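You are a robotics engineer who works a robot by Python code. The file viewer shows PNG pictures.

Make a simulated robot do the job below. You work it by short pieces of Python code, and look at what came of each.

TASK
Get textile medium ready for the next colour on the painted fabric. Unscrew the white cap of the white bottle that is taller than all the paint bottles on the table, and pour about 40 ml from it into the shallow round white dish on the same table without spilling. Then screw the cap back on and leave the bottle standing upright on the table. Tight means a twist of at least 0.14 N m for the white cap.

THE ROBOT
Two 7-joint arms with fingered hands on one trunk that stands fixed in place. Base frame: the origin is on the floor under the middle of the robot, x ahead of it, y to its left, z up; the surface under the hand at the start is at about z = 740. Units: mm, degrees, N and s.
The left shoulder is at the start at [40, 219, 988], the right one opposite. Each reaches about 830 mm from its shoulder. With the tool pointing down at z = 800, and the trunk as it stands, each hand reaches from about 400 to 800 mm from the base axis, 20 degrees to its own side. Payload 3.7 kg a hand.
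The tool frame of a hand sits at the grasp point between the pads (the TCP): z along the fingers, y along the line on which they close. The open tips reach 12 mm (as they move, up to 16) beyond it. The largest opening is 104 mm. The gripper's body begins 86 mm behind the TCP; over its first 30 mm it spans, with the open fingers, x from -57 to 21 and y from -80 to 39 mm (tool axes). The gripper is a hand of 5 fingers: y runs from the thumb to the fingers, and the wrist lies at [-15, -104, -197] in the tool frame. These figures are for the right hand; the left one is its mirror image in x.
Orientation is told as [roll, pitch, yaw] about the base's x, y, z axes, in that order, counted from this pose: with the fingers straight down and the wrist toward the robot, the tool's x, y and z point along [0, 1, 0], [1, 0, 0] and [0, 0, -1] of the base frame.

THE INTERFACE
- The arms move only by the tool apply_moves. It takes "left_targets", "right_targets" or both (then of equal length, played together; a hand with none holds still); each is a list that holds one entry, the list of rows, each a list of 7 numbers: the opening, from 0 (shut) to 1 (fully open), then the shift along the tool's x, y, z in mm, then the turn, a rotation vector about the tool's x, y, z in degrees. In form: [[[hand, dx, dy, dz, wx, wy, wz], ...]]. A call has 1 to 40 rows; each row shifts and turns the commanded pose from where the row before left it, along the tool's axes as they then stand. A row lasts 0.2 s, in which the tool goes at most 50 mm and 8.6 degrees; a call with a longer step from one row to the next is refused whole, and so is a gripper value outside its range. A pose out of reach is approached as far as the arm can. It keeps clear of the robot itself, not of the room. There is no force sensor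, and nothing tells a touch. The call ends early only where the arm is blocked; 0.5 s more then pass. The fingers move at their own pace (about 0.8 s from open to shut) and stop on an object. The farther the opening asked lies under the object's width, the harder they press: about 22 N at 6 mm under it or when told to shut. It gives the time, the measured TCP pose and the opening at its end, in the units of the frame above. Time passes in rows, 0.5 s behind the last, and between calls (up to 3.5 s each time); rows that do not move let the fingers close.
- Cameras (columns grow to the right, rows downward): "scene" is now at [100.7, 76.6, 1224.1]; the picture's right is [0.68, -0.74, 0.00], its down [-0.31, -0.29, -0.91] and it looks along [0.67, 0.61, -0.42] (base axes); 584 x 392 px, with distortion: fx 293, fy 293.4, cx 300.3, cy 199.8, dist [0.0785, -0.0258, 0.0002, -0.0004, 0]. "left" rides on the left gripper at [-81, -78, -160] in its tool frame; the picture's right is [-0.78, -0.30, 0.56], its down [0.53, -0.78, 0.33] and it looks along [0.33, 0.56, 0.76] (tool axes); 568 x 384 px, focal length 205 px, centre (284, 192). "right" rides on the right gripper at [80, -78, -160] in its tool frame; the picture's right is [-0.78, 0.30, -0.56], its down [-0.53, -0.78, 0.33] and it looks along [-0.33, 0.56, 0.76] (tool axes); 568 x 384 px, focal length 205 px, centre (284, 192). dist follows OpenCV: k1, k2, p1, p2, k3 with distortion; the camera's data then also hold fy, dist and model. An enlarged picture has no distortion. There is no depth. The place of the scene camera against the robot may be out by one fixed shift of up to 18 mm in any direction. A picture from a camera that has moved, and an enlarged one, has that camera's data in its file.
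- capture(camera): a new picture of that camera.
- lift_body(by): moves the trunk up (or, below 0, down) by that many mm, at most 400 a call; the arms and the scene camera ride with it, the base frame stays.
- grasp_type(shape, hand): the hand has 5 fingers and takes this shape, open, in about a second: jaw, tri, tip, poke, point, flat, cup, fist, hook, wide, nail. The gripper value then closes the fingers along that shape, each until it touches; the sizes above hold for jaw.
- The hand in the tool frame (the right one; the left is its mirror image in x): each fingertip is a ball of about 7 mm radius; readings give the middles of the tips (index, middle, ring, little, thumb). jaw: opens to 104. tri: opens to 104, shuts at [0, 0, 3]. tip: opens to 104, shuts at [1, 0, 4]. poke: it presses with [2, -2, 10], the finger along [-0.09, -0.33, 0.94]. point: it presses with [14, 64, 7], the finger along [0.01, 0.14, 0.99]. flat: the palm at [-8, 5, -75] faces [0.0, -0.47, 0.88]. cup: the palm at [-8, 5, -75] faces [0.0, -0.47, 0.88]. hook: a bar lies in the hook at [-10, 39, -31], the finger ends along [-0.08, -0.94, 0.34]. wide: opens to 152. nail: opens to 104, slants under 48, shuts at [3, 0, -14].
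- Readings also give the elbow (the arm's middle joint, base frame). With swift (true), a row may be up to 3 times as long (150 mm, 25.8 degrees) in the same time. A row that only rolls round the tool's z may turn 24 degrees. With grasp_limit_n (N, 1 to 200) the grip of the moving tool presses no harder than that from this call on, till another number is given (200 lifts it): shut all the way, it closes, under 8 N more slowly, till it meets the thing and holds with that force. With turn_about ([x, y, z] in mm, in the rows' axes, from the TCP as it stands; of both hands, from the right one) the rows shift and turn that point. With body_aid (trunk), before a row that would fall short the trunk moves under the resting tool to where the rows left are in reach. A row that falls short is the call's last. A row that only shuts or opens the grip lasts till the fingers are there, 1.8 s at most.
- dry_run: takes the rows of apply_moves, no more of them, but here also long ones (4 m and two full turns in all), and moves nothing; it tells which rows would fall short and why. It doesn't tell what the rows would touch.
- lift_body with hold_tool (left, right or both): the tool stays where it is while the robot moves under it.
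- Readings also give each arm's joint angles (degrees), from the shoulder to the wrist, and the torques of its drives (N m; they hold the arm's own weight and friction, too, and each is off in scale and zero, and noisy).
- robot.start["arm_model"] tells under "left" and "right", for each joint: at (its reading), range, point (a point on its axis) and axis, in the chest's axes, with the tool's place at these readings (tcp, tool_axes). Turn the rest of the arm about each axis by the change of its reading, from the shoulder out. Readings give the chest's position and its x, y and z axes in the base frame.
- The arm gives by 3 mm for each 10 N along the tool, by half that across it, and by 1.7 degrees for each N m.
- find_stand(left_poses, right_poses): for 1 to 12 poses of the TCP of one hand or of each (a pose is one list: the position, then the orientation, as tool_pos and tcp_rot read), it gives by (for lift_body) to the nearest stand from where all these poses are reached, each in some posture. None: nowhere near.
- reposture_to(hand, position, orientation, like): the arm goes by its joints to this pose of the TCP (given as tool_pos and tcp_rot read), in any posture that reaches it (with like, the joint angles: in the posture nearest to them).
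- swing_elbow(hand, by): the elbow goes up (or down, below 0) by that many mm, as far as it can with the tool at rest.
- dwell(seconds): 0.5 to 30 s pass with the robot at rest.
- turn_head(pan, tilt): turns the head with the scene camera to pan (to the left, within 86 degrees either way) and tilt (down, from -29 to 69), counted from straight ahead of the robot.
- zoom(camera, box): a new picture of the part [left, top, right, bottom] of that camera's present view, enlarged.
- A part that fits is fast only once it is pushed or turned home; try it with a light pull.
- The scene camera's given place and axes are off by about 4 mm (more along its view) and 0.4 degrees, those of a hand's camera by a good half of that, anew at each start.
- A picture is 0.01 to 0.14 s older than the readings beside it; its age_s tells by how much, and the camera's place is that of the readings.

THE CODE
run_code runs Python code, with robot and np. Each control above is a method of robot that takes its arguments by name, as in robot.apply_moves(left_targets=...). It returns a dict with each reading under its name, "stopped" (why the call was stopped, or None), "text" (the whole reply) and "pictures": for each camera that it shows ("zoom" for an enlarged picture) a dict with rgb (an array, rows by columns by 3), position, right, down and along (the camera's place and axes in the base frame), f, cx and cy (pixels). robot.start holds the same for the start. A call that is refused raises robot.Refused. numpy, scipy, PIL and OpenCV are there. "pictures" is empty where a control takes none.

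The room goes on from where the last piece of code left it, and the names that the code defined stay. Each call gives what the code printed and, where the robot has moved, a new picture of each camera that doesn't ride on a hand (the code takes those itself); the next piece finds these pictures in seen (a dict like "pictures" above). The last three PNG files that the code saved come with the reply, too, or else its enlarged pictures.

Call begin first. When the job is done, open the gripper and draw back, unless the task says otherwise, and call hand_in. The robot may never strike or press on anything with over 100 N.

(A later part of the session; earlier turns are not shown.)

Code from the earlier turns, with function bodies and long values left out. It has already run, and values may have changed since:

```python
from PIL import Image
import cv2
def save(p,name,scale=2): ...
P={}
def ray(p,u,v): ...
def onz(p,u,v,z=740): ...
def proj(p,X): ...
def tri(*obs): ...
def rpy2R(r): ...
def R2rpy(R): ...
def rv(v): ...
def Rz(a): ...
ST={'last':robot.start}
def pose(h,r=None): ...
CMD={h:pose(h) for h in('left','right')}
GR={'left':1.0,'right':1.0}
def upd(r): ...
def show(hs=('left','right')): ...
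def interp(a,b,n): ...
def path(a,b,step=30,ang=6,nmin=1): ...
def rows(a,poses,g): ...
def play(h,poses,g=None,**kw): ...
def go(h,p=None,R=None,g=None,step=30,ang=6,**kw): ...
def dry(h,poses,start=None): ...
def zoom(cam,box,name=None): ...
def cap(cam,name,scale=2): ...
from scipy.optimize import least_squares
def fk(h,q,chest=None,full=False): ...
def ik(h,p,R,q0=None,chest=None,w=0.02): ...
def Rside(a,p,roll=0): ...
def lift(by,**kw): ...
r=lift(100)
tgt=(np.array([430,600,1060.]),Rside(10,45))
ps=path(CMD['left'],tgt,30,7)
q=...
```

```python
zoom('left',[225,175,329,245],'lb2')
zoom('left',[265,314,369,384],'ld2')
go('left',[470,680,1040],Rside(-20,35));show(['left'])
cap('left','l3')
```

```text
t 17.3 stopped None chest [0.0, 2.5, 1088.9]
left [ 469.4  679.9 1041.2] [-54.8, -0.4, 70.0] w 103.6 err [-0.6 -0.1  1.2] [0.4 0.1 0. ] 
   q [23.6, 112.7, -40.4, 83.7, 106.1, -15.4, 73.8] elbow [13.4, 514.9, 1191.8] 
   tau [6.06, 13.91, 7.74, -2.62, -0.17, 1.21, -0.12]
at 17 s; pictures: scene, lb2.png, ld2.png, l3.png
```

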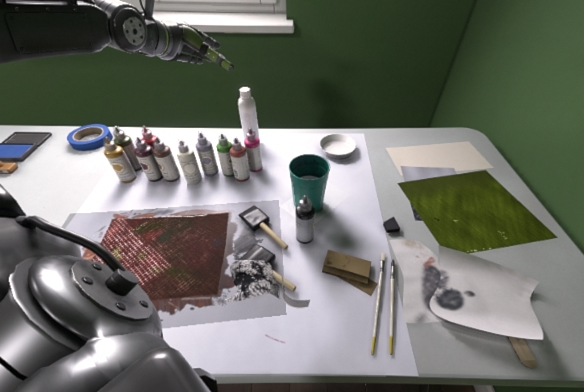

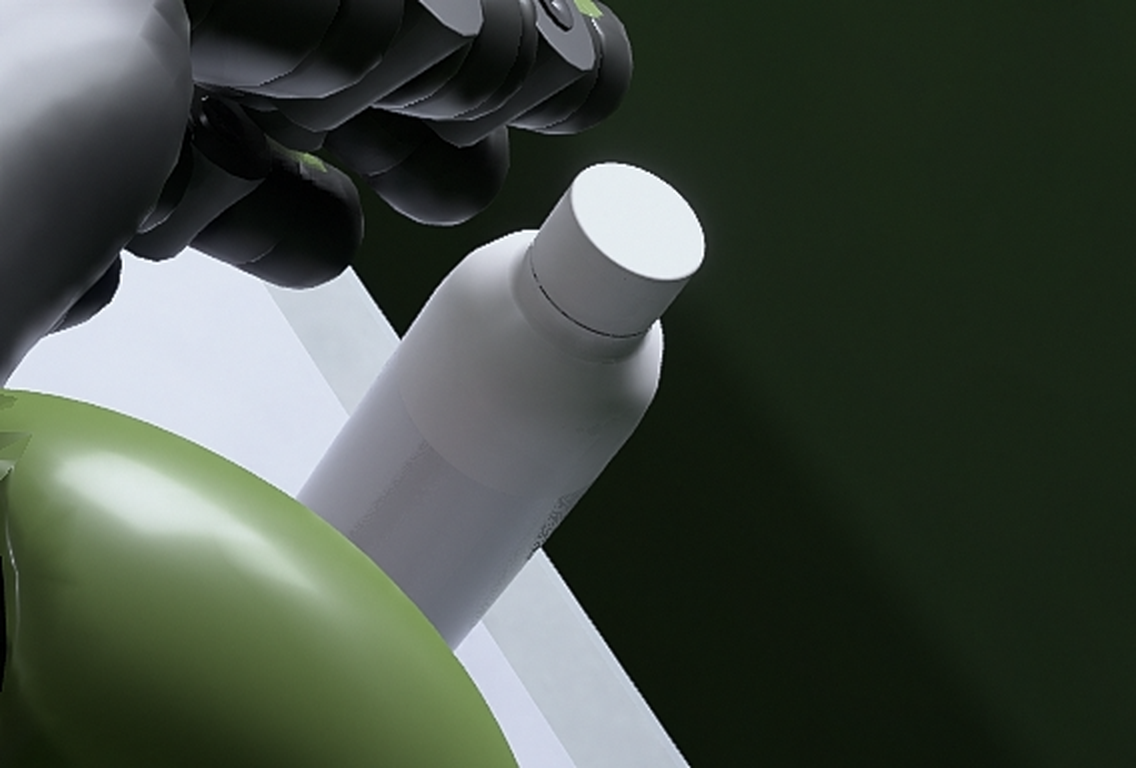

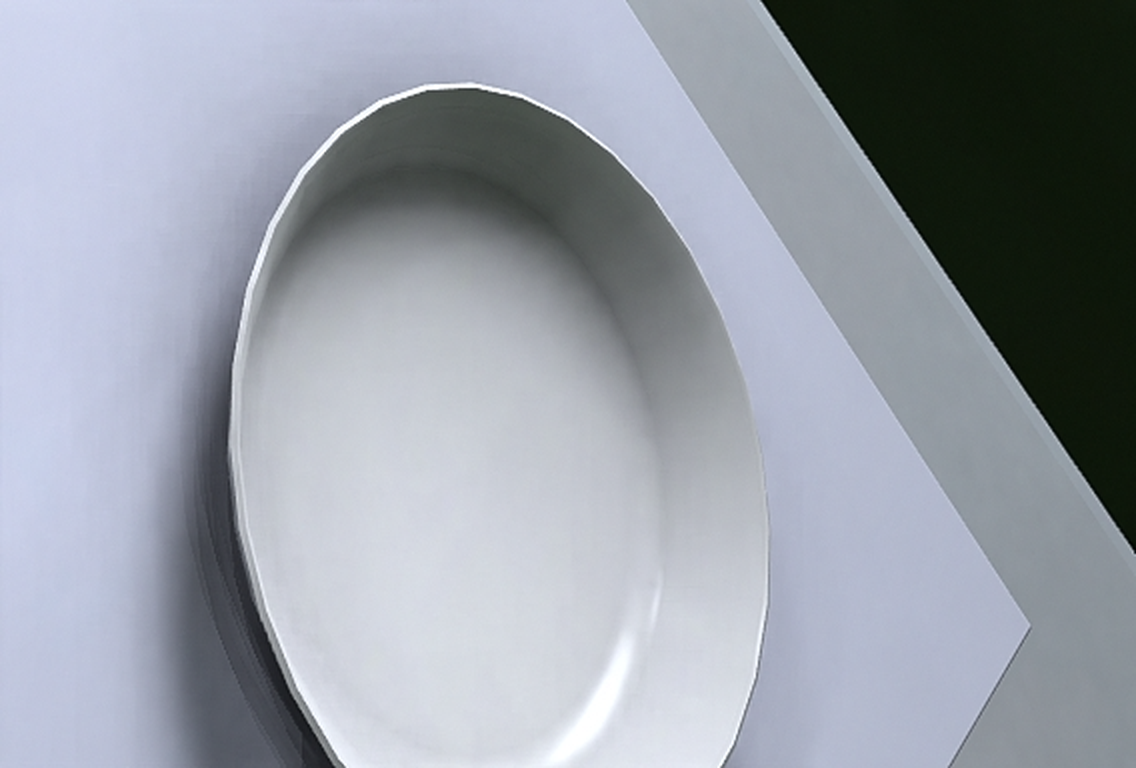

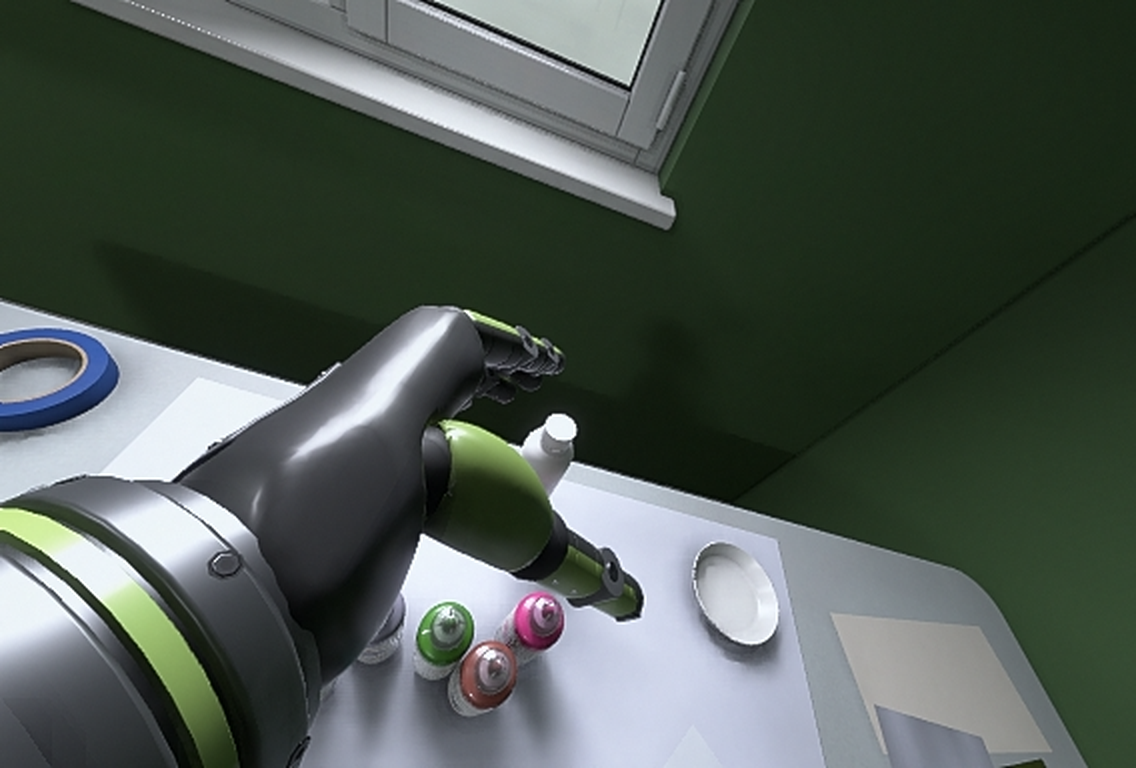

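```python
zoom('left',[228,188,324,253],'lb3')
zoom('left',[320,264,416,329],'ld3')
zoom('left',[190,285,300,360],'lp3')
```

```text
at 17 s; pictures: lb3.png, ld3.png, lp3.png
```

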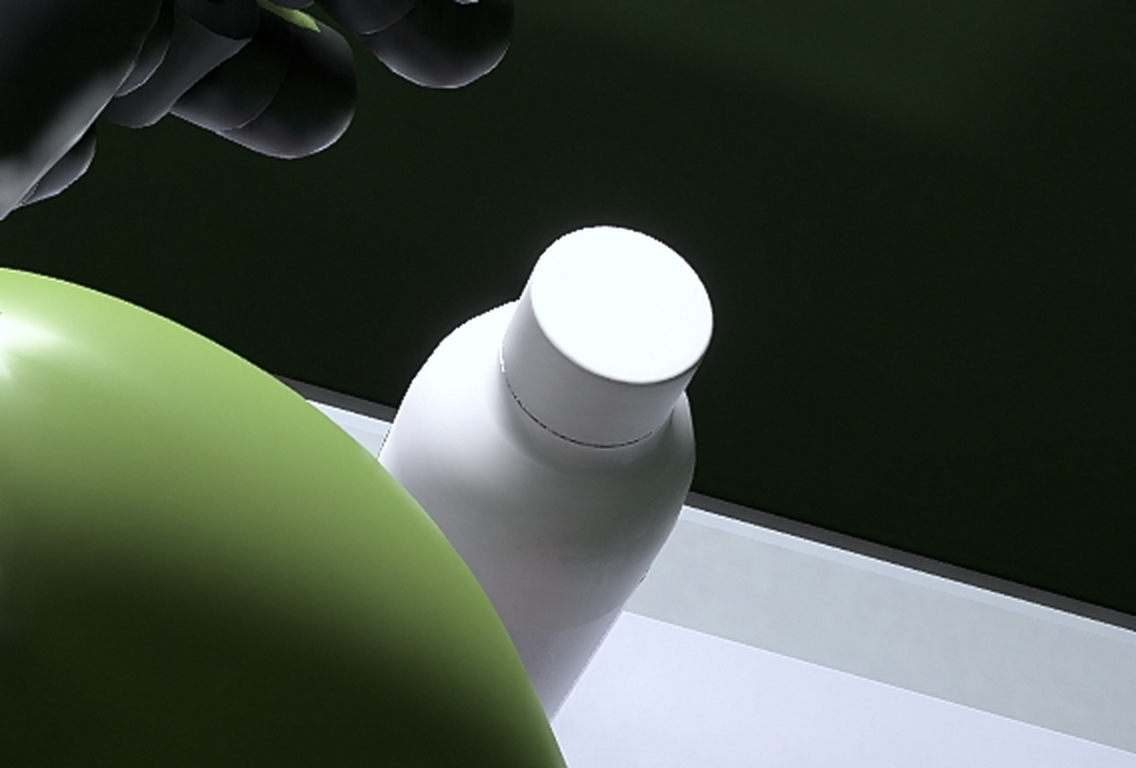

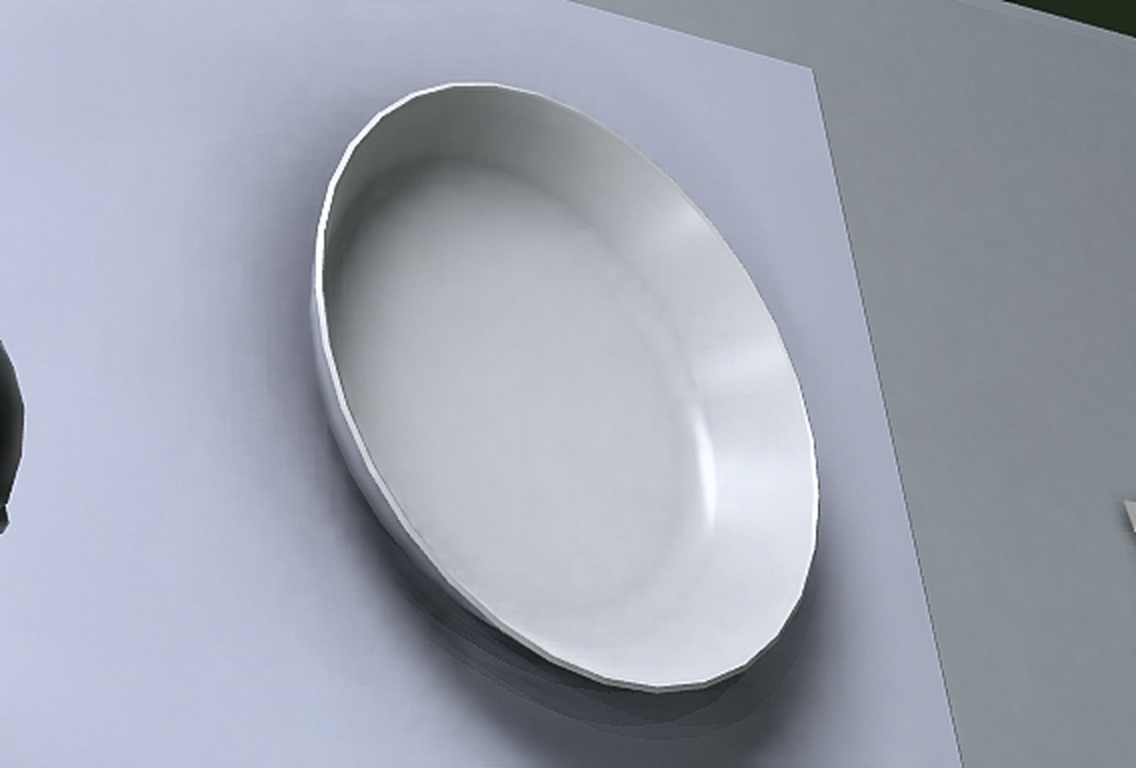

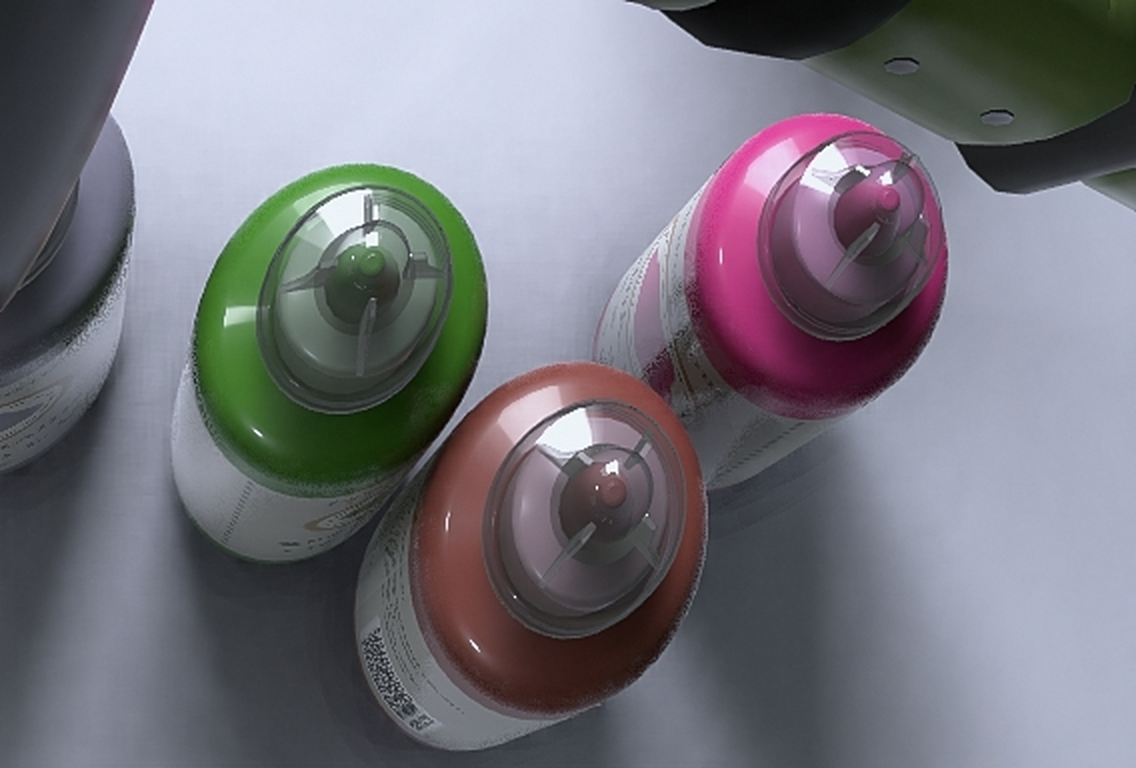

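```python
def O(n,u,v): return (P[n],u/2,v/2)
print('cap top L',tri(O('lb1',675,164),O('lb2',638,221),O('lb3',622,304)))
print('cap top L+S',tri(O('lb1',675,164),O('lb2',638,221),O('lb3',622,304),O('zb0',503,98)))
print('paper corner',tri(O('ld1',1042,319),O('ld2',1031,626),O('ld3',812,69)))
print('paper corner+S',tri(O('ld1',1042,319),O('ld2',1031,626),O('ld3',812,69),O('zd0',872,213)))
print('pink',tri(O('lp3',887,199),O('zb0',533,473),O('l1',596,520)))
print('green',tri(O('lp3',371,262),O('zb0',217,522)))
print('brown',tri(O('lp3',612,489),O('zb0',363,563)))
def fitcirc(obs,x0,fixz=None):
    def f(x):
        z=x[2] if fixz is None else fixz
        return np.array([np.linalg.norm(onz(P[n],u/2,v/2,z)[:2]-x[:2])-x[3] for n,pts in obs for u,v in pts])
    s=least_squares(f,x0);return s.x,np.std(s.fun)
rim=[('ld1',[(457,62),(315,152),(294,264),(312,380),(417,567),(582,692),(697,707),(812,628),(842,522),(823,388),(715,197),(600,104)]),
('ld2',[(470,83),(337,130),(246,290),(229,455),(262,635),(765,620),(768,520),(745,375),(652,195),(570,119)]),
('ld3',[(490,84),(380,113),(328,185),(315,290),(365,462),(500,628),(657,690),(780,637),(818,490),(797,378),(720,232),(610,134)])]
print('dish rim',fitcirc(rim,[715,525,765,57]))
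print('dish rim scene',fitcirc([('zd0',[(342,322),(370,268),(460,226),(560,217),(700,245),(787,335),(750,404),(600,447),(470,432),(385,385)])],[715,525,765,57],fixz=765))
capt=[('lb1',[(660,104),(602,148),(695,223),(750,180),(725,128),(635,203)]),('lb2',[(612,162),(570,198),(668,280),(705,245),(678,192),(600,255)]),('lb3',[(605,226),(531,287),(640,383),(713,320),(680,255),(565,355)])]
print('cap',fitcirc(capt,[560,750,930,15]))
```

```text
cap top L (array([560.8, 748.4, 917.5]), [0.4, 0.4, 0.2])
cap top L+S (array([558.7, 750.9, 916. ]), [3.5, 2.9, 3.3, 9.4])
paper corner (array([857.9, 524.6, 743.7]), [1.2, 0.9, 0.4])
paper corner+S (array([855.2, 525.5, 743.8]), [2.6, 2.4, 1.6, 6.1])
pink (array([480.9, 639.4, 871.1]), [4.5, 8.0, 4.5])
green (array([415.8, 676.1, 870.1]), [6.3, 6.3])
brown (array([428.5, 635.4, 870.1]), [6.4, 6.4])
dish rim (array([724.2, 529.3, 764.2,  56. ]), np.float64(0.5972448128163989))
dish rim scene (array([711.8, 529.4, 765. ,  55.4]), np.float64(0.4970962439021669))
cap (array([560.7, 748.3, 918.1,  14.2]), np.float64(0.27689257361619))
at 17 s; pictures: none, as the robot has not moved
```

```python
B0=np.array([560.7,748.3])
def sil(n,u,v,A=None,U=np.array([0,0,1.])):
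    A=np.r_[B0,0] if A is None else A
    o,d=ray(P[n],u/2,v/2);nn=np.cross(d,U);nn/=np.linalg.norm(nn)
    r=(o-A)@nn
    t=np.linalg.lstsq(np.c_[U,-d],o-A,rcond=None)[0]
    return round(r,1),round(t[0],1)
for uv in[(363,550),(400,460),(440,365),(480,280),(497,243),(530,200),(560,180),(575,205),(600,150),(748,195),(725,240),(732,290),(722,338),(682,412),(633,494),(560,610)]:print(uv,sil('lb1',*uv))
def oncyl(n,u,v,r,A=None,U=np.array([0,0,1.])):
    A=np.r_[B0,0] if A is None else A
    o,d=ray(P[n],u/2,v/2);M=np.eye(3)-np.outer(U,U);a=M@d;b=M@(o-A)
    t=(-a@b-np.sqrt((a@b)**2-(a@a)*(b@b-r*r)))/(a@a);return (o+t*d-A)@U
print('cap bottom',oncyl('lb1',640,274,14.3),oncyl('lb2',590,328,14.3),oncyl('lb3',580,443,14.3))
print('base',oncyl('lb1',430,664,22),oncyl('lb1',430,664,20),'label top',oncyl('lb1',560,422,23))
print('scene')
for uv in[(450,105),(455,170),(440,192),(428,230),(435,320),(462,560),(558,95),(563,165),(590,185),(608,235),(615,320),(633,520)]:print(uv,sil('zb0',*uv,A=np.array([551,755,0])))
```

```text
(363, 550) (np.float64(-23.3), np.float64(742.2))
(400, 460) (np.float64(-23.9), np.float64(786.3))
(440, 365) (np.float64(-24.4), np.float64(827.6))
(480, 280) (np.float64(-24.0), np.float64(861.0))
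(497, 243) (np.float64(-23.9), np.float64(874.4))
(530, 200) (np.float64(-21.4), np.float64(890.7))
(560, 180) (np.float64(-17.7), np.float64(899.5))
(575, 205) (np.float64(-13.1), np.float64(894.4))
(600, 150) (np.float64(-13.3), np.float64(911.9))
(748, 195) (np.float64(14.7), np.float64(919.4))
(725, 240) (np.float64(15.2), np.float64(905.4))
(732, 290) (np.float64(21.0), np.float64(894.3))
(722, 338) (np.float64(24.1), np.float64(880.6))
(682, 412) (np.float64(25.1), np.float64(853.5))
(633, 494) (np.float64(25.4), np.float64(819.4))
(560, 610) (np.float64(25.2), np.float64(762.9))
cap bottom 900.3866135600385 901.4420223269678 900.9462860734294
base 744.0608694266265 740.3797509088535 label top 858.4751724104613
scene
(450, 105) (np.float64(-14.8), np.float64(914.2))
(455, 170) (np.float64(-15.4), np.float64(895.1))
(440, 192) (np.float64(-20.0), np.float64(889.1))
(428, 230) (np.float64(-24.3), np.float64(878.2))
(435, 320) (np.float64(-25.3), np.float64(850.9))
(462, 560) (np.float64(-25.5), np.float64(773.9))
(558, 95) (np.float64(14.1), np.float64(914.4))
(563, 165) (np.float64(13.7), np.float64(893.7))
(590, 185) (np.float64(20.5), np.float64(887.2))
(608, 235) (np.float64(24.1), np.float64(871.7))
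(615, 320) (np.float64(24.0), np.float64(845.3))
(633, 520) (np.float64(24.0), np.float64(780.6))
at 17 s; pictures: none, as the robot has not moved
```

```python
print('tips',[onz(P['lp3'],u/2,v/2,871) for u,v in[(887,199),(371,262),(612,489)]])
for a in(5,15,25):
    R=Rside(a,45);hz=np.array([np.cos(np.radians(a)),np.sin(np.radians(a)),0])
    p=np.r_[B0,852]+4*hz
    q,e1,e2=ik('left',p,R);pts=fk('left',q,full=True)[2];print(a,q,round(e1,1),round(e2,1),pts[3],pts[5])
    print(dry('left',[(p-110*R[:,2],R),(p,R)]))
# top-down map
def ortho(p,z=742,xr=(100,900),yr=(-200,900),sc=1,off=np.zeros(3)):
    xs=np.arange(xr[1],xr[0],-1/sc);ys=np.arange(yr[1],yr[0],-1/sc)
    X,Y=np.meshgrid(xs,ys,indexing='ij');W=np.stack([X,Y,np.full_like(X,z)],-1)-off
    uv=proj(p,W.reshape(-1,3)).reshape(*X.shape,2).astype(np.float32)-0.5
    im=cv2.remap(p['rgb'].astype(np.uint8),uv[...,0],uv[...,1],cv2.INTER_LINEAR)
    for x in range(xr[0],xr[1],100):
        i=int((xr[1]-x)*sc);cv2.line(im,(0,i),(im.shape[1],i),(255,0,0),1);cv2.putText(im,str(x),(2,i-2),0,0.5,(255,255,0),1)
    for y in range(yr[0],yr[1],100):
        j=int((yr[1]-y)*sc);cv2.line(im,(j,0),(j,im.shape[0]),(255,0,0),1);cv2.putText(im,str(y),(j+2,14),0,0.5,(255,255,0),1)
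    return im
Image.fromarray(ortho(P['s5'],off=np.array([11,-5,0]),xr=(0,900))).save('map.png')
```

```text
tips [array([485.7, 639.1, 871. ]), array([421.5, 673.6, 871. ]), array([434.4, 632.9, 871. ])]
5 [ 52.7  65.8 -49.   48.   36.  -40.  108.6] 0.0 0.0 [ 162.4  502.8 1012.2] [424.3 631.5 980.9]
every row is in reach
left fingertips at the last pose, as now bent (base frame): [[564.0, 807.0, 857.0], [553.0, 807.0, 844.0], [538.0, 807.0, 835.0], [514.0, 802.0, 838.0], [570.0, 690.0, 852.0]]
15 [ 56.1  63.  -52.3  48.   27.1 -49.1 121.9] 0.0 0.0 [ 178.   495.2 1011.1] [446.6 609.6 980.9]
every row is in reach
left fingertips at the last pose, as now bent (base frame): [[554.0, 807.0, 857.0], [543.0, 805.0, 844.0], [528.0, 802.0, 835.0], [506.0, 793.0, 837.0], [580.0, 693.0, 852.0]]
25 [ 61.9  58.9 -58.7  43.9  23.2 -57.2 131.4] 0.0 0.0 [ 202.1  482.6 1014.2] [472.4 591.9 980.9]
every row is in reach
left fingertips at the last pose, as now bent (base frame): [[544.0, 805.0, 857.0], [533.0, 801.0, 844.0], [519.0, 796.0, 835.0], [499.0, 783.0, 837.0], [589.0, 697.0, 852.0]]
at 17 s; pictures: scene, map.png
```

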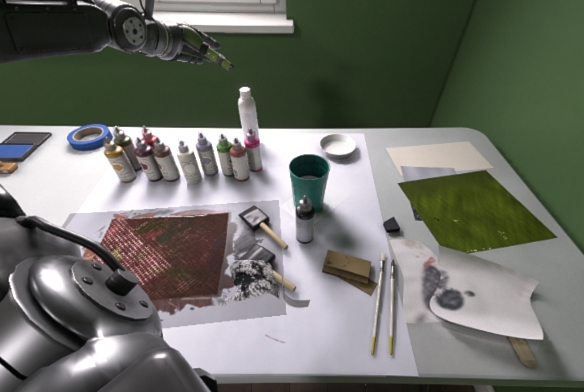

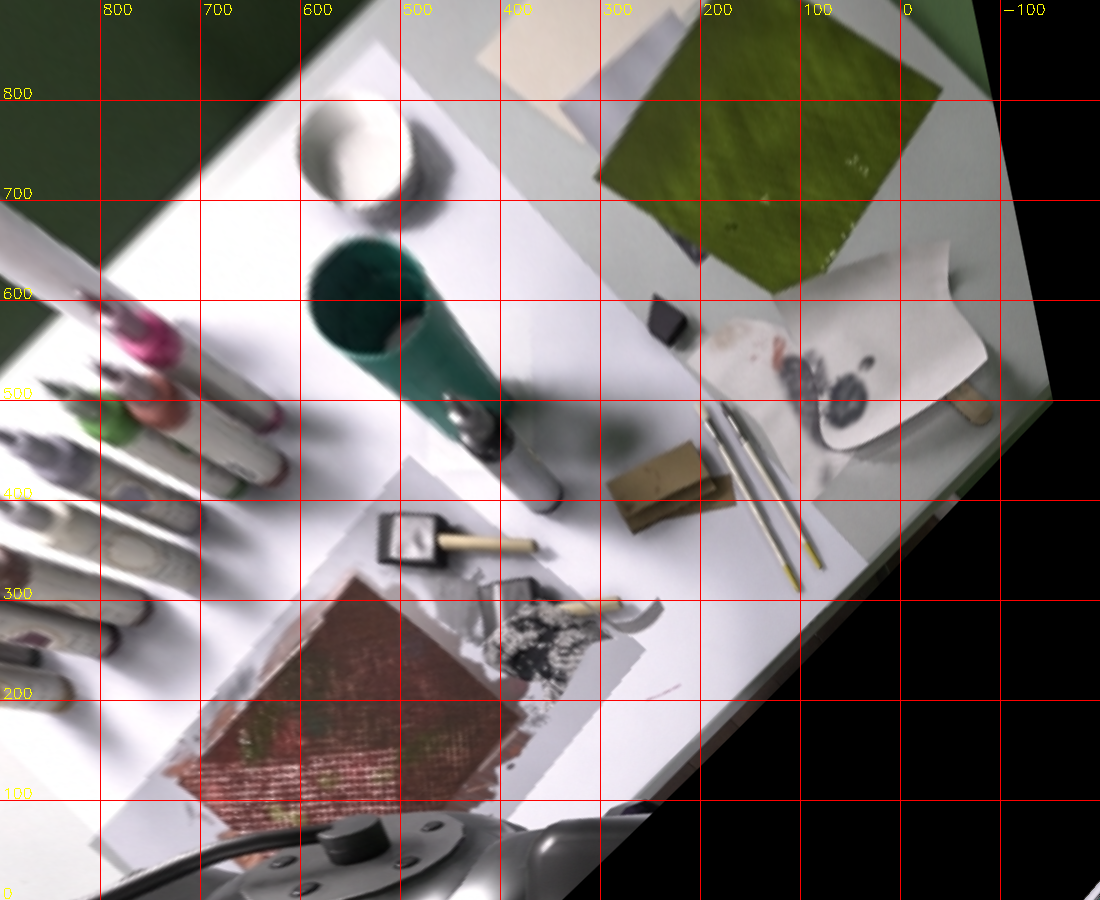

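```python
F=np.array([310,180.])
qL=np.array([52.7,65.8,-49,48,36,-40,108.6])
for cz in(1085,1160,1220):
  for a,pt in[(-100,0),(-85,0),(-70,0),(-85,15),(-70,15),(-55,15)]:
    R=Rside(a,pt);p=np.r_[F,826]
    q,e1,e2=ik('left',p,R,q0=[-10,30,-30,110,60,20,40],chest=[0,2,cz]);pts=fk('left',q,chest=[0,2,cz],full=True)[2];print(cz,a,pt,q,round(e1,1),round(e2,1),pts[3],pts[5])
for cz in(1085,1160):
  q=np.array([80,20,-60,80,-40,60,-60.])
  for yaw in range(-30,181,30):
    R=rpy2R([0,0,yaw]);p=np.r_[F,910]
    q,e1,e2=ik('right',p,R,q0=q,chest=[0,2,cz]);pts=fk('right',q,chest=[0,2,cz],full=True)[2];print(cz,yaw,q,round(e1,1),round(e2,1),pts[3],pts[5])
```

```text
1085 -100 0 [  4.5  76.9 -53.4 110.3  19.   43.1 117. ] 0.0 0.0 [ 58.5 524.6 998.8] [241.3 392.4 811. ]
1085 -85 0 [-14.3  77.7 -42.2 118.8  45.1  38.2  88.3] 0.0 0.0 [  34.3  526.4 1003.4] [188.7 367.4 811. ]
1085 -70 0 [-35.   69.3 -25.3 125.9  64.6  35.7  62. ] 0.0 0.0 [-14.3 513.  976.4] [144.3 329.6 811.1]
1085 -85 15 [-18.5  87.2 -36.3 127.8  61.8  26.8  68.8] 0.0 0.0 [  46.3  535.5 1053.8] [188.9 364.5 862.6]
1085 -70 15 [-27.5  84.2 -34.9 135.5  94.9  36.7  32.6] 0.0 0.0 [  34.2  533.7 1038.8] [145.3 327.  862.6]
1085 -55 15 [-36.4  70.6 -29.5 141.1 109.6  45.1   8. ] 0.0 0.0 [-14.2 515.2 982.5] [112.9 279.4 862.6]
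1160 -100 0 [ 10.1  67.1 -64.   95.9  16.7  49.4 113.6] 0.0 0.0 [  72.9  504.4 1023.7] [241.3 392.4 811. ]
1160 -85 0 [ -6.1  67.1 -53.2 104.   35.9  42.8  92.4] 0.0 0.0 [  37.   505.1 1021.2] [188.7 367.4 811. ]
1160 -70 0 [-22.9  60.9 -39.5 110.5  52.5  39.8  70.6] 0.0 0.0 [ -10.4  490.2 1001.9] [144.3 329.6 811.1]
1160 -85 15 [ -9.9  74.2 -47.6 114.7  45.1  27.1  77.6] 0.0 0.0 [  35.6  520.4 1058.5] [188.9 364.5 862.6]
1160 -70 15 [-35.7  61.2 -22.2 121.5  66.8  20.7  48.5] 0.0 0.0 [ -38.4  493.4 1019.7] [145.3 326.9 862.6]
1160 -55 15 [-46.9  28.1  -3.7 126.2  61.1   3.6  36.7] 0.0 0.0 [-151.5  367.6  954.4] [112.9 279.3 862.6]
1220 -100 0 [ 12.9  58.6 -69.9  81.7  15.8  55.9 111.5] 0.0 0.0 [  86.9  480.  1044.7] [241.3 392.4 811. ]
1220 -85 0 [ -1.3  58.8 -59.7  90.   31.2  48.7  94.8] 0.0 0.0 [  45.9  481.4 1040.7] [188.7 367.4 811. ]
1220 -70 0 [-15.7  54.1 -47.5  96.5  45.3  45.1  76.6] 0.0 0.0 [  -0.9  467.3 1025.8] [144.3 329.6 811.1]
1220 -85 15 [ -3.5  66.1 -56.6 102.4  37.9  31.7  81.3] 0.0 0.0 [  41.9  502.4 1075.9] [188.9 364.5 862.6]
1220 -70 15 [-24.1  57.9 -37.  108.8  57.5  27.4  56.5] 0.0 0.0 [ -18.8  481.5 1050.6] [145.3 326.9 862.6]
1220 -55 15 [-38.3  39.1 -19.9 113.1  65.4  21.4  37.4] 0.0 0.0 [-101.1  413.6 1012. ] [112.9 279.3 862.6]
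1085 -30 [  98.8  -21.   -90.    93.8 -105.1  110.5  -39.9] 12.7 5.4 [ 325.4  -86.6 1130. ] [ 222.1  187.7 1113.6]
1085 0 [ 102.1  -18.6  -92.4  101.2 -112.3   99.8  -61.7] 0.0 0.0 [ 327.9  -99.  1146.4] [ 205.6  165.  1107.3]
1085 30 [ 101.6   -8.7  -93.1  110.  -118.2   81.9  -86.7] 0.0 0.0 [ 344.3 -151.3 1147.2] [ 227.1  114.8 1107.3]
1085 60 [  98.7   -0.1  -92.5  110.8 -114.2   62.7 -120.4] 0.0 0.0 [ 353.5 -198.4 1132.6] [ 270.8   82.  1107.3]
1085 90 [  90.8    3.   -86.7  103.3  -95.9   56.7 -167.7] 0.0 0.0 [ 357.6 -215.7 1091.2] [ 325.1   75.6 1107.3]
1085 120 [ 125.9   -3.9 -120.2  112.6  -90.     8.2 -170. ] 21.4 20.0 [ 301.2 -180.  1262.3] [ 293.9   53.1 1084.2]
1085 150 [ 128.9  -21.  -135.4   77.4 -162.   -60.7 -114. ] 5.6 3.5 [ 275.3  -92.  1257.5] [ 406.6  122.2 1105.7]
1085 180 [ 129.7  -21.  -136.9   77.3 -162.   -69.8 -139.4] 22.7 14.9 [ 273.3  -92.4 1260.4] [ 411.9  117.  1108.4]
1160 -30 [  82.1  -21.   -94.1   93.2 -121.1  113.   -41.1] 12.0 5.6 [ 325.9  -86.7 1119.4] [ 222.4  187.9 1112.4]
1160 0 [  87.4  -19.   -98.4  100.4 -126.   101.5  -61.4] 0.0 0.0 [ 332.9  -96.9 1144.5] [ 205.6  165.  1107.3]
1160 30 [  90.5   -9.6 -100.4  109.2 -130.5   81.4  -84.6] 0.0 0.0 [ 349.4 -146.8 1159.7] [ 227.1  114.8 1107.3]
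1160 60 [  92.2   -1.3 -101.8  110.  -125.8   57.8 -115.4] 0.0 0.0 [ 356.4 -191.9 1168.6] [ 270.8   82.  1107.3]
1160 90 [  87.7    2.6  -97.7  102.5 -102.5   46.6 -165.9] 0.0 0.0 [ 357.3 -213.7 1145.3] [ 325.    75.6 1107.3]
1160 120 [ 124.6  -21.  -138.5   88.9 -154.4  -32.4 -102.1] 0.0 0.0 [ 288.3  -92.8 1313.6] [ 375.2   97.  1107.3]
1160 150 [ 119.5  -21.  -138.9   79.8 -162.   -51.2 -120.8] 9.7 6.5 [ 301.   -92.9 1290.9] [ 406.3  107.1 1103.7]
1160 180 [ 120.5  -21.  -140.8   79.7 -162.   -60.1 -145.7] 26.3 18.4 [ 299.   -93.3 1295.2] [ 413.3  100.3 1106.6]
at 17 s; pictures: none, as the robot has not moved
```

```python
aG=15;RG=Rside(aG,45);hz=np.array([np.cos(np.radians(aG)),np.sin(np.radians(aG)),0])
pG=np.r_[B0+[0.5,-0.3],852]+4*hz
go('left',pG-170*RG[:,2],RG);show(['left'])
go('left',pG-100*RG[:,2],RG,step=15);show(['left'])
cap('left','l4');zoom('scene',[170,40,320,190],'zs4')
print(proj(P['l4'],[np.r_[B0,918],np.r_[B0,741]])*2)
```

```text
t 19.7 stopped None chest [-0.0, 3.4, 1086.0]
left [448.6 717.4 975.1] [-45.0, -0.4, 105.0] w 103.6 err [-0.4 -0.5  2.9] [0.4 0.1 0. ] 
   q [4.5, 108.7, -22.0, 90.3, 50.1, -52.1, 143.3] elbow [51.6, 520.8, 1182.3] 
   tau [6.63, 14.24, 7.07, -2.41, -0.86, 0.1, -0.13]
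t 21.3 stopped None chest [1.5, 1.5, 1085.6]
left [496.  730.4 925.5] [-45.0, -0.4, 105.0] w 103.6 err [-0.8 -0.3  2.8] [0.4 0.1 0. ] 
   q [-32.9, 107.1, 8.0, 77.8, 48.2, -47.2, 147.0] elbow [107.2, 521.3, 1154.2] 
   tau [10.3, 12.3, 6.26, -2.42, -0.95, 0.14, -0.09]
[[692.4 440.3]
 [613.7 544.1]]
at 21 s; pictures: scene, l4.png, zs4.png
```

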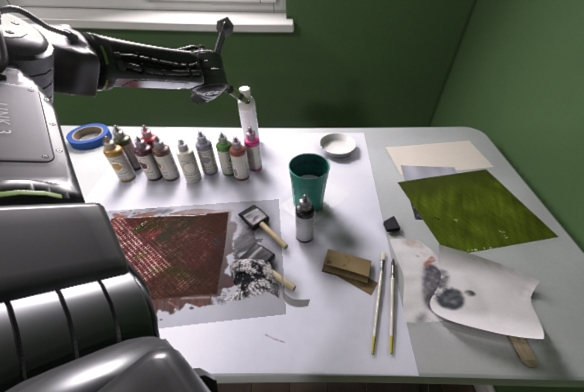

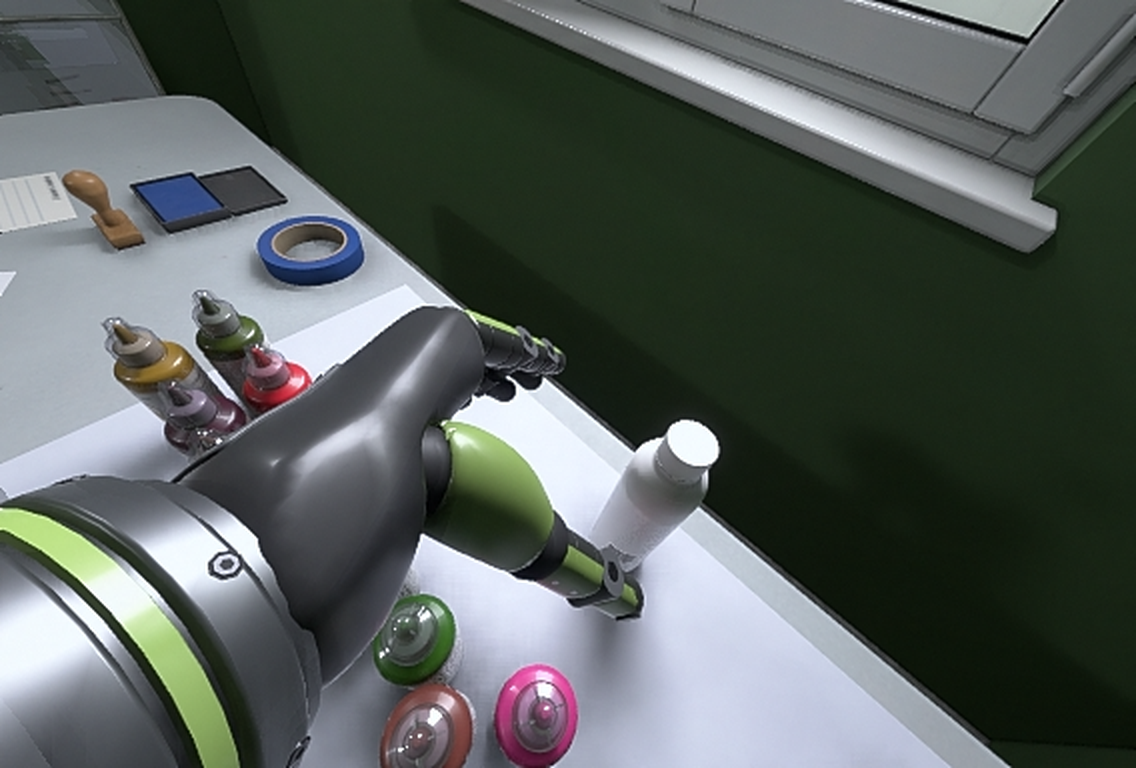

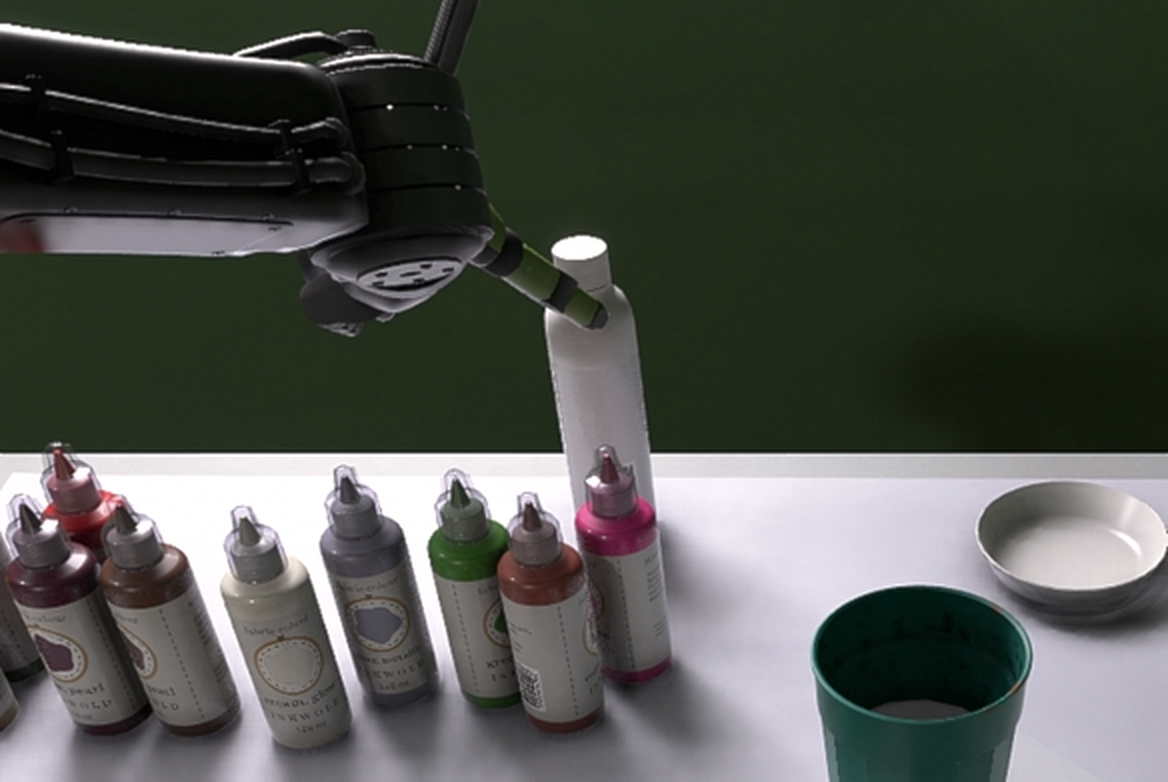

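```python
go('left',pG-45*RG[:,2],RG,step=10);show(['left'])
zoom('scene',[170,60,320,190],'zs5')
go('left',pG,RG,step=8);show(['left'])
cap('left','l5');zoom('scene',[170,60,320,190],'zs6')
```

```text
t 23.0 stopped None chest [2.0, 2.2, 1085.9]
left [533.1 739.5 887.6] [-45.0, -0.4, 105.0] w 103.6 err [-1.2 -1.3  3.8] [0.4 0.1 0. ] 
   q [-56.0, 116.1, 16.2, 64.9, 54.0, -37.3, 153.6] elbow [169.8, 501.9, 1152.7] 
   tau [11.81, 7.98, 5.04, -3.72, -0.78, -0.05, -0.02]
t 24.6 stopped None chest [2.4, 2.2, 1088.5]
left [555.9 746.6 863. ] [-45.0, -0.3, 105.0] w 103.6 err [-9.2 -2.4 11. ] [ 0.3  0.1 -0. ] 
   q [-66.2, 128.6, 3.1, 54.4, 68.6, -24.6, 161.0] elbow [230.7, 464.5, 1150.1] 
   tau [14.6, 5.12, 2.77, -5.2, -0.49, -0.17, -0.12]
at 25 s; pictures: scene, zs5.png, l5.png, zs6.png
```

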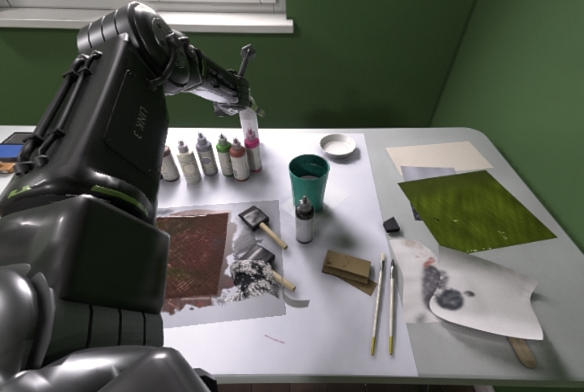

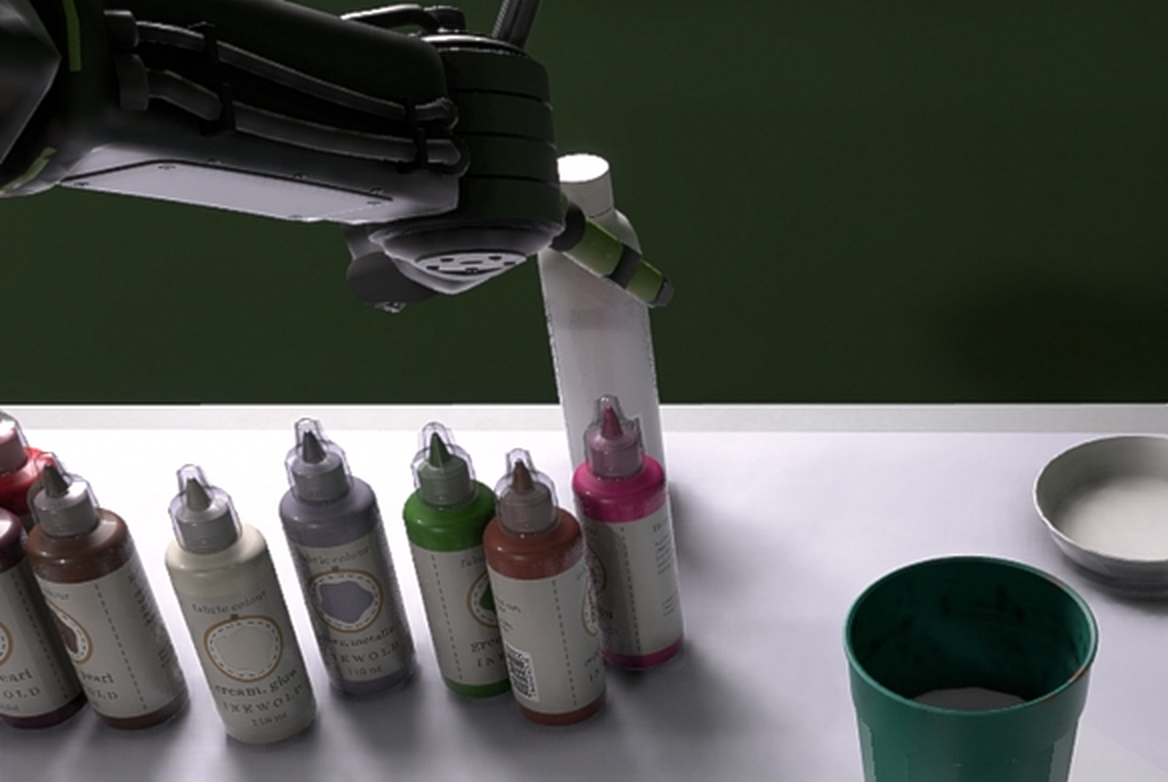

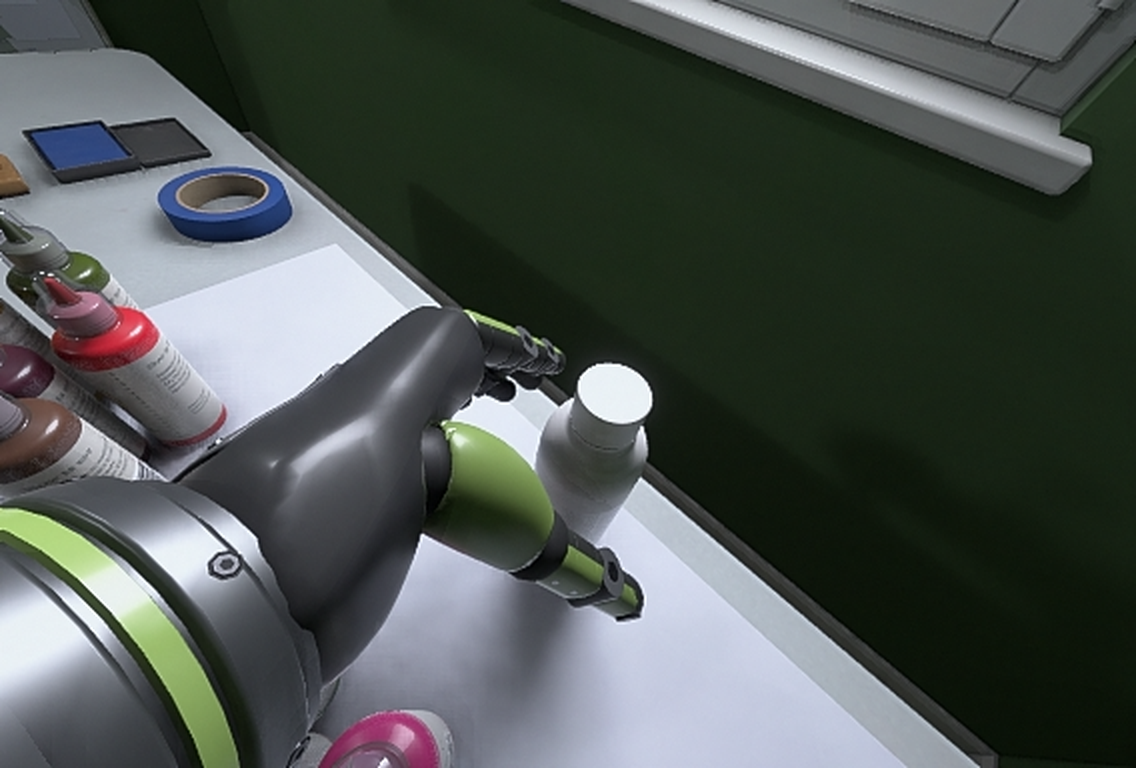

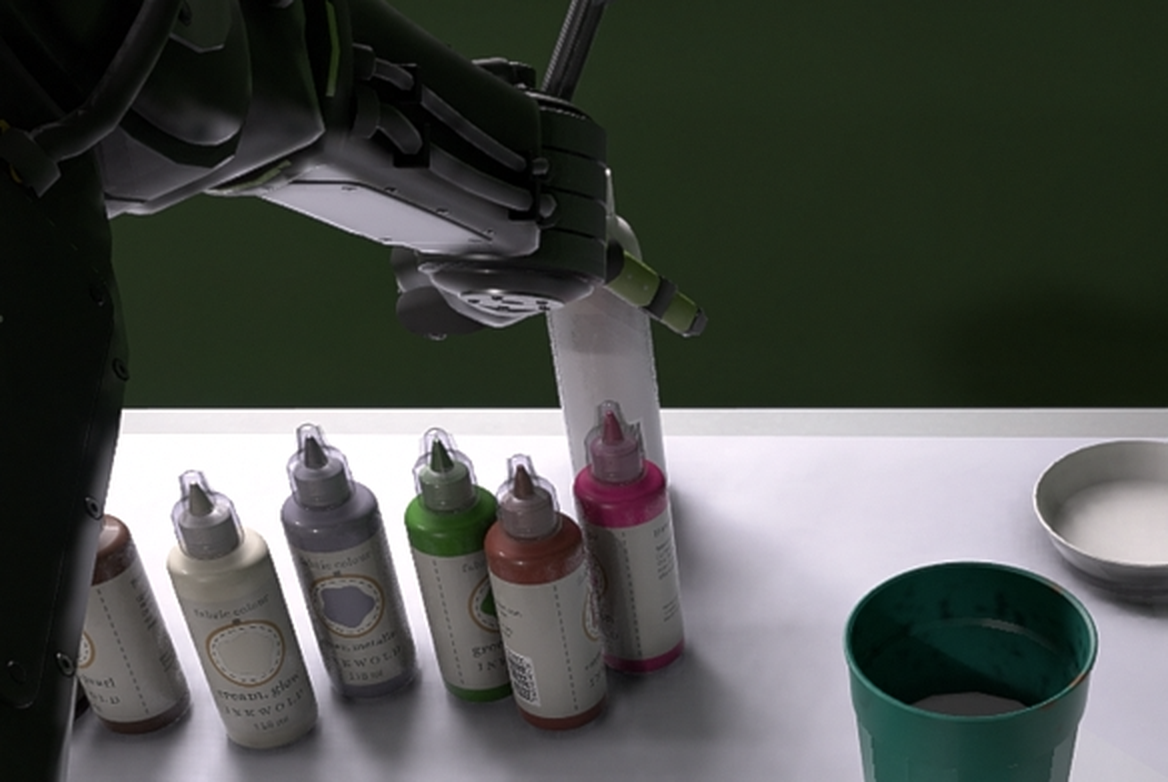

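```python
print({k:v for k,v in ST['last'].items() if k not in robot.start})
print(ST['last']['text'][:300],'...',ST['last']['text'][-500:])
CMD['left']=(pose('left')[0]-np.array([-1,-1,3]),RG)
go('left',pG-120*RG[:,2],RG,step=12);show(['left'])
go('left',[430,640,1090],RG,step=25);show(['left'])
```

```text
{'left hand out of reach, approached as far as the arm can': 'row 5 (row 5: joint 1 at its end (1 is at the shoulder); short by 5.0 mm and 0.0 degrees)', "left joints allow a turn about the tool's z of": [20.0, 0.0]}
time: 24.6
left_tool_pos: [555.9, 746.6, 863.0]
left_tcp_rot: [-45.0, -0.3, 105.0]
left_grip_width: 103.6
left_shape: jaw
left_fingertips: [[-5.4, 58.4, 4.1], [10.7, 59.3, 3.8], [28.1, 59.9, 0.3], [42.7, 56.7, -18.8], [-0.3, -58.8, 2.8]]
left_joint angles: [-66.2, 128.6, 3.1, 54.4, 68.6, -24.6, 161. ... 0.6, 57.9, 4.1], [-27.9, 59.2, -0.3], [-41.9, 56.2, -18.9], [-0.4, -58.3, 1.9]]
right_joint angles: [130.0, 16.9, -82.5, 92.7, -86.8, 98.2, -103.7]
right_joint torques: [10.35, 0.7, 5.74, -3.59, -0.68, -0.16, -0.16]
right_elbow: [276.4, -295.1, 1290.2]
left joints allow a turn about the tool's z of: [20.0, 0.0]
trunk travel left (down, up): [-325.0, 146.0]
chest position: [2.4, 2.2, 1088.5]
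chest axes: [[1.0, 0.0, -0.0016], [0.0, 1.0, -0.0024], [0.0016, 0.0024, 1.0]]
head pan, tilt: [45.1, 44.9]
t 27.1 stopped None chest [0.8, 1.8, 1086.5]
left [481.2 726.1 941.4] [-44.8, -0.3, 104.9] w 103.6 err [-1.9 -1.   4.5] [ 0.2  0.3 -0.1] 
   q [-22.1, 113.0, -8.1, 82.2, 51.3, -43.9, 152.1] elbow [105.5, 512.0, 1193.6] 
   tau [9.6, 13.42, 5.72, -2.94, -0.84, 0.0, -0.21]
t 29.3 stopped None chest [1.1, 2.1, 1087.4]
left [ 427.6  638.2 1093.1] [-44.8, -0.3, 104.9] w 103.6 err [-2.4 -1.8  3.1] [ 0.2  0.3 -0.1] 
   q [10.2, 129.7, -20.9, 103.8, 68.7, -57.0, 144.1] elbow [22.9, 466.3, 1284.4] 
   tau [5.9, 11.3, 6.06, -4.47, -0.96, 0.18, -0.12]
at 29 s; pictures: scene
```

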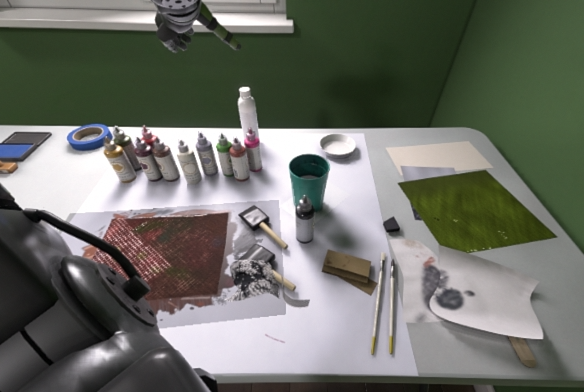

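```python
def play(h,poses,g=None,**kw):
    if g is None: g=GR[h]
    for i in range(0,len(poses),40):
        ps=poses[i:i+40]; gg=g[i:i+40] if hasattr(g,'__len__') else g
        r=upd(robot.apply_moves(**{h+'_targets':[rows(CMD[h],ps,gg)]},**kw))
        GR[h]=gg[-1] if hasattr(gg,'__len__') else gg
        odd={k:v for k,v in r.items() if k not in robot.start and 'allow a turn' not in k}
        if odd: print('NOTE',odd)
        if r['stopped'] or any('reach' in k for k in odd):
            CMD[h]=pose(h); raise RuntimeError('stopped/short: '+str(r['stopped']))
        CMD[h]=ps[-1]
    return r
r=upd(robot.swing_elbow(hand='left',by=-230));show(['left'])
print({k:v for k,v in r.items() if k not in robot.start})
print(dry('left',[(pG-150*RG[:,2],RG),(pG,RG)]))
```

```text
t 31.4 stopped None chest [1.4, 2.4, 1082.2]
left [ 427.8  638.2 1093.1] [-44.8, -0.3, 104.9] w 103.6 err [-2.2 -1.8  3.1] [ 0.2  0.3 -0.1] 
   q [48.5, 93.2, -23.5, 103.3, 45.2, -91.9, 120.8] elbow [42.8, 535.5, 1105.6] 
   tau [5.71, 9.25, 7.31, -0.08, -1.03, 0.58, -0.04]
{'left hand out of reach, approached as far as the arm can': 'row 1'}
every row is in reach
left fingertips at the last pose, as now bent (base frame): [[554.0, 806.0, 858.0], [543.0, 804.0, 845.0], [528.0, 801.0, 836.0], [506.0, 792.0, 839.0], [579.0, 691.0, 854.0]]
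at 31 s; pictures: scene
```

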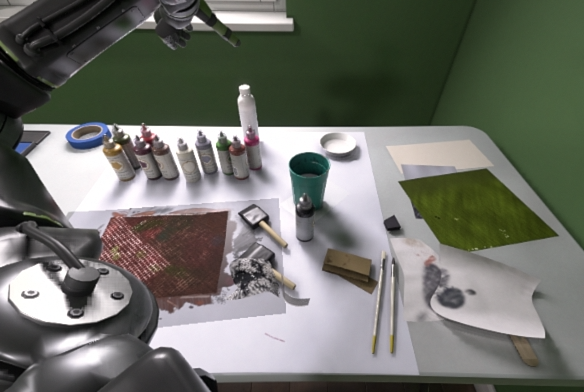

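```python
def sync(h): CMD[h]=pose(h)
sync('left')
go('left',pG-150*RG[:,2],RG,step=25);show(['left']);sync('left')
go('left',pG-70*RG[:,2],RG,step=12);show(['left']);sync('left')
```

```text
t 33.2 stopped None chest [1.6, 2.8, 1082.2]
left [463.3 721.8 959.5] [-45.0, 0.2, 105.2] w 103.6 err [0.7 0.2 1.4] [-0.2 -0.1  0.2] 
   q [39.1, 91.6, -39.2, 86.8, 40.3, -63.9, 129.5] elbow [51.6, 534.9, 1091.7] 
   tau [7.12, 12.52, 7.04, -0.37, -0.97, 0.4, -0.03]
t 35.2 stopped None chest [1.7, 2.5, 1082.2]
left [517.9 735.5 902.2] [-45.0, -0.3, 104.8] w 103.6 err [ 0.6 -0.7  0.7] [ 0.3  0.1 -0.2] 
   q [42.8, 75.7, -38.3, 70.9, 29.7, -60.2, 123.6] elbow [113.2, 523.8, 1027.2] 
   tau [10.45, 10.79, 6.79, 1.24, -0.94, 0.61, -0.16]
at 35 s; pictures: scene
```

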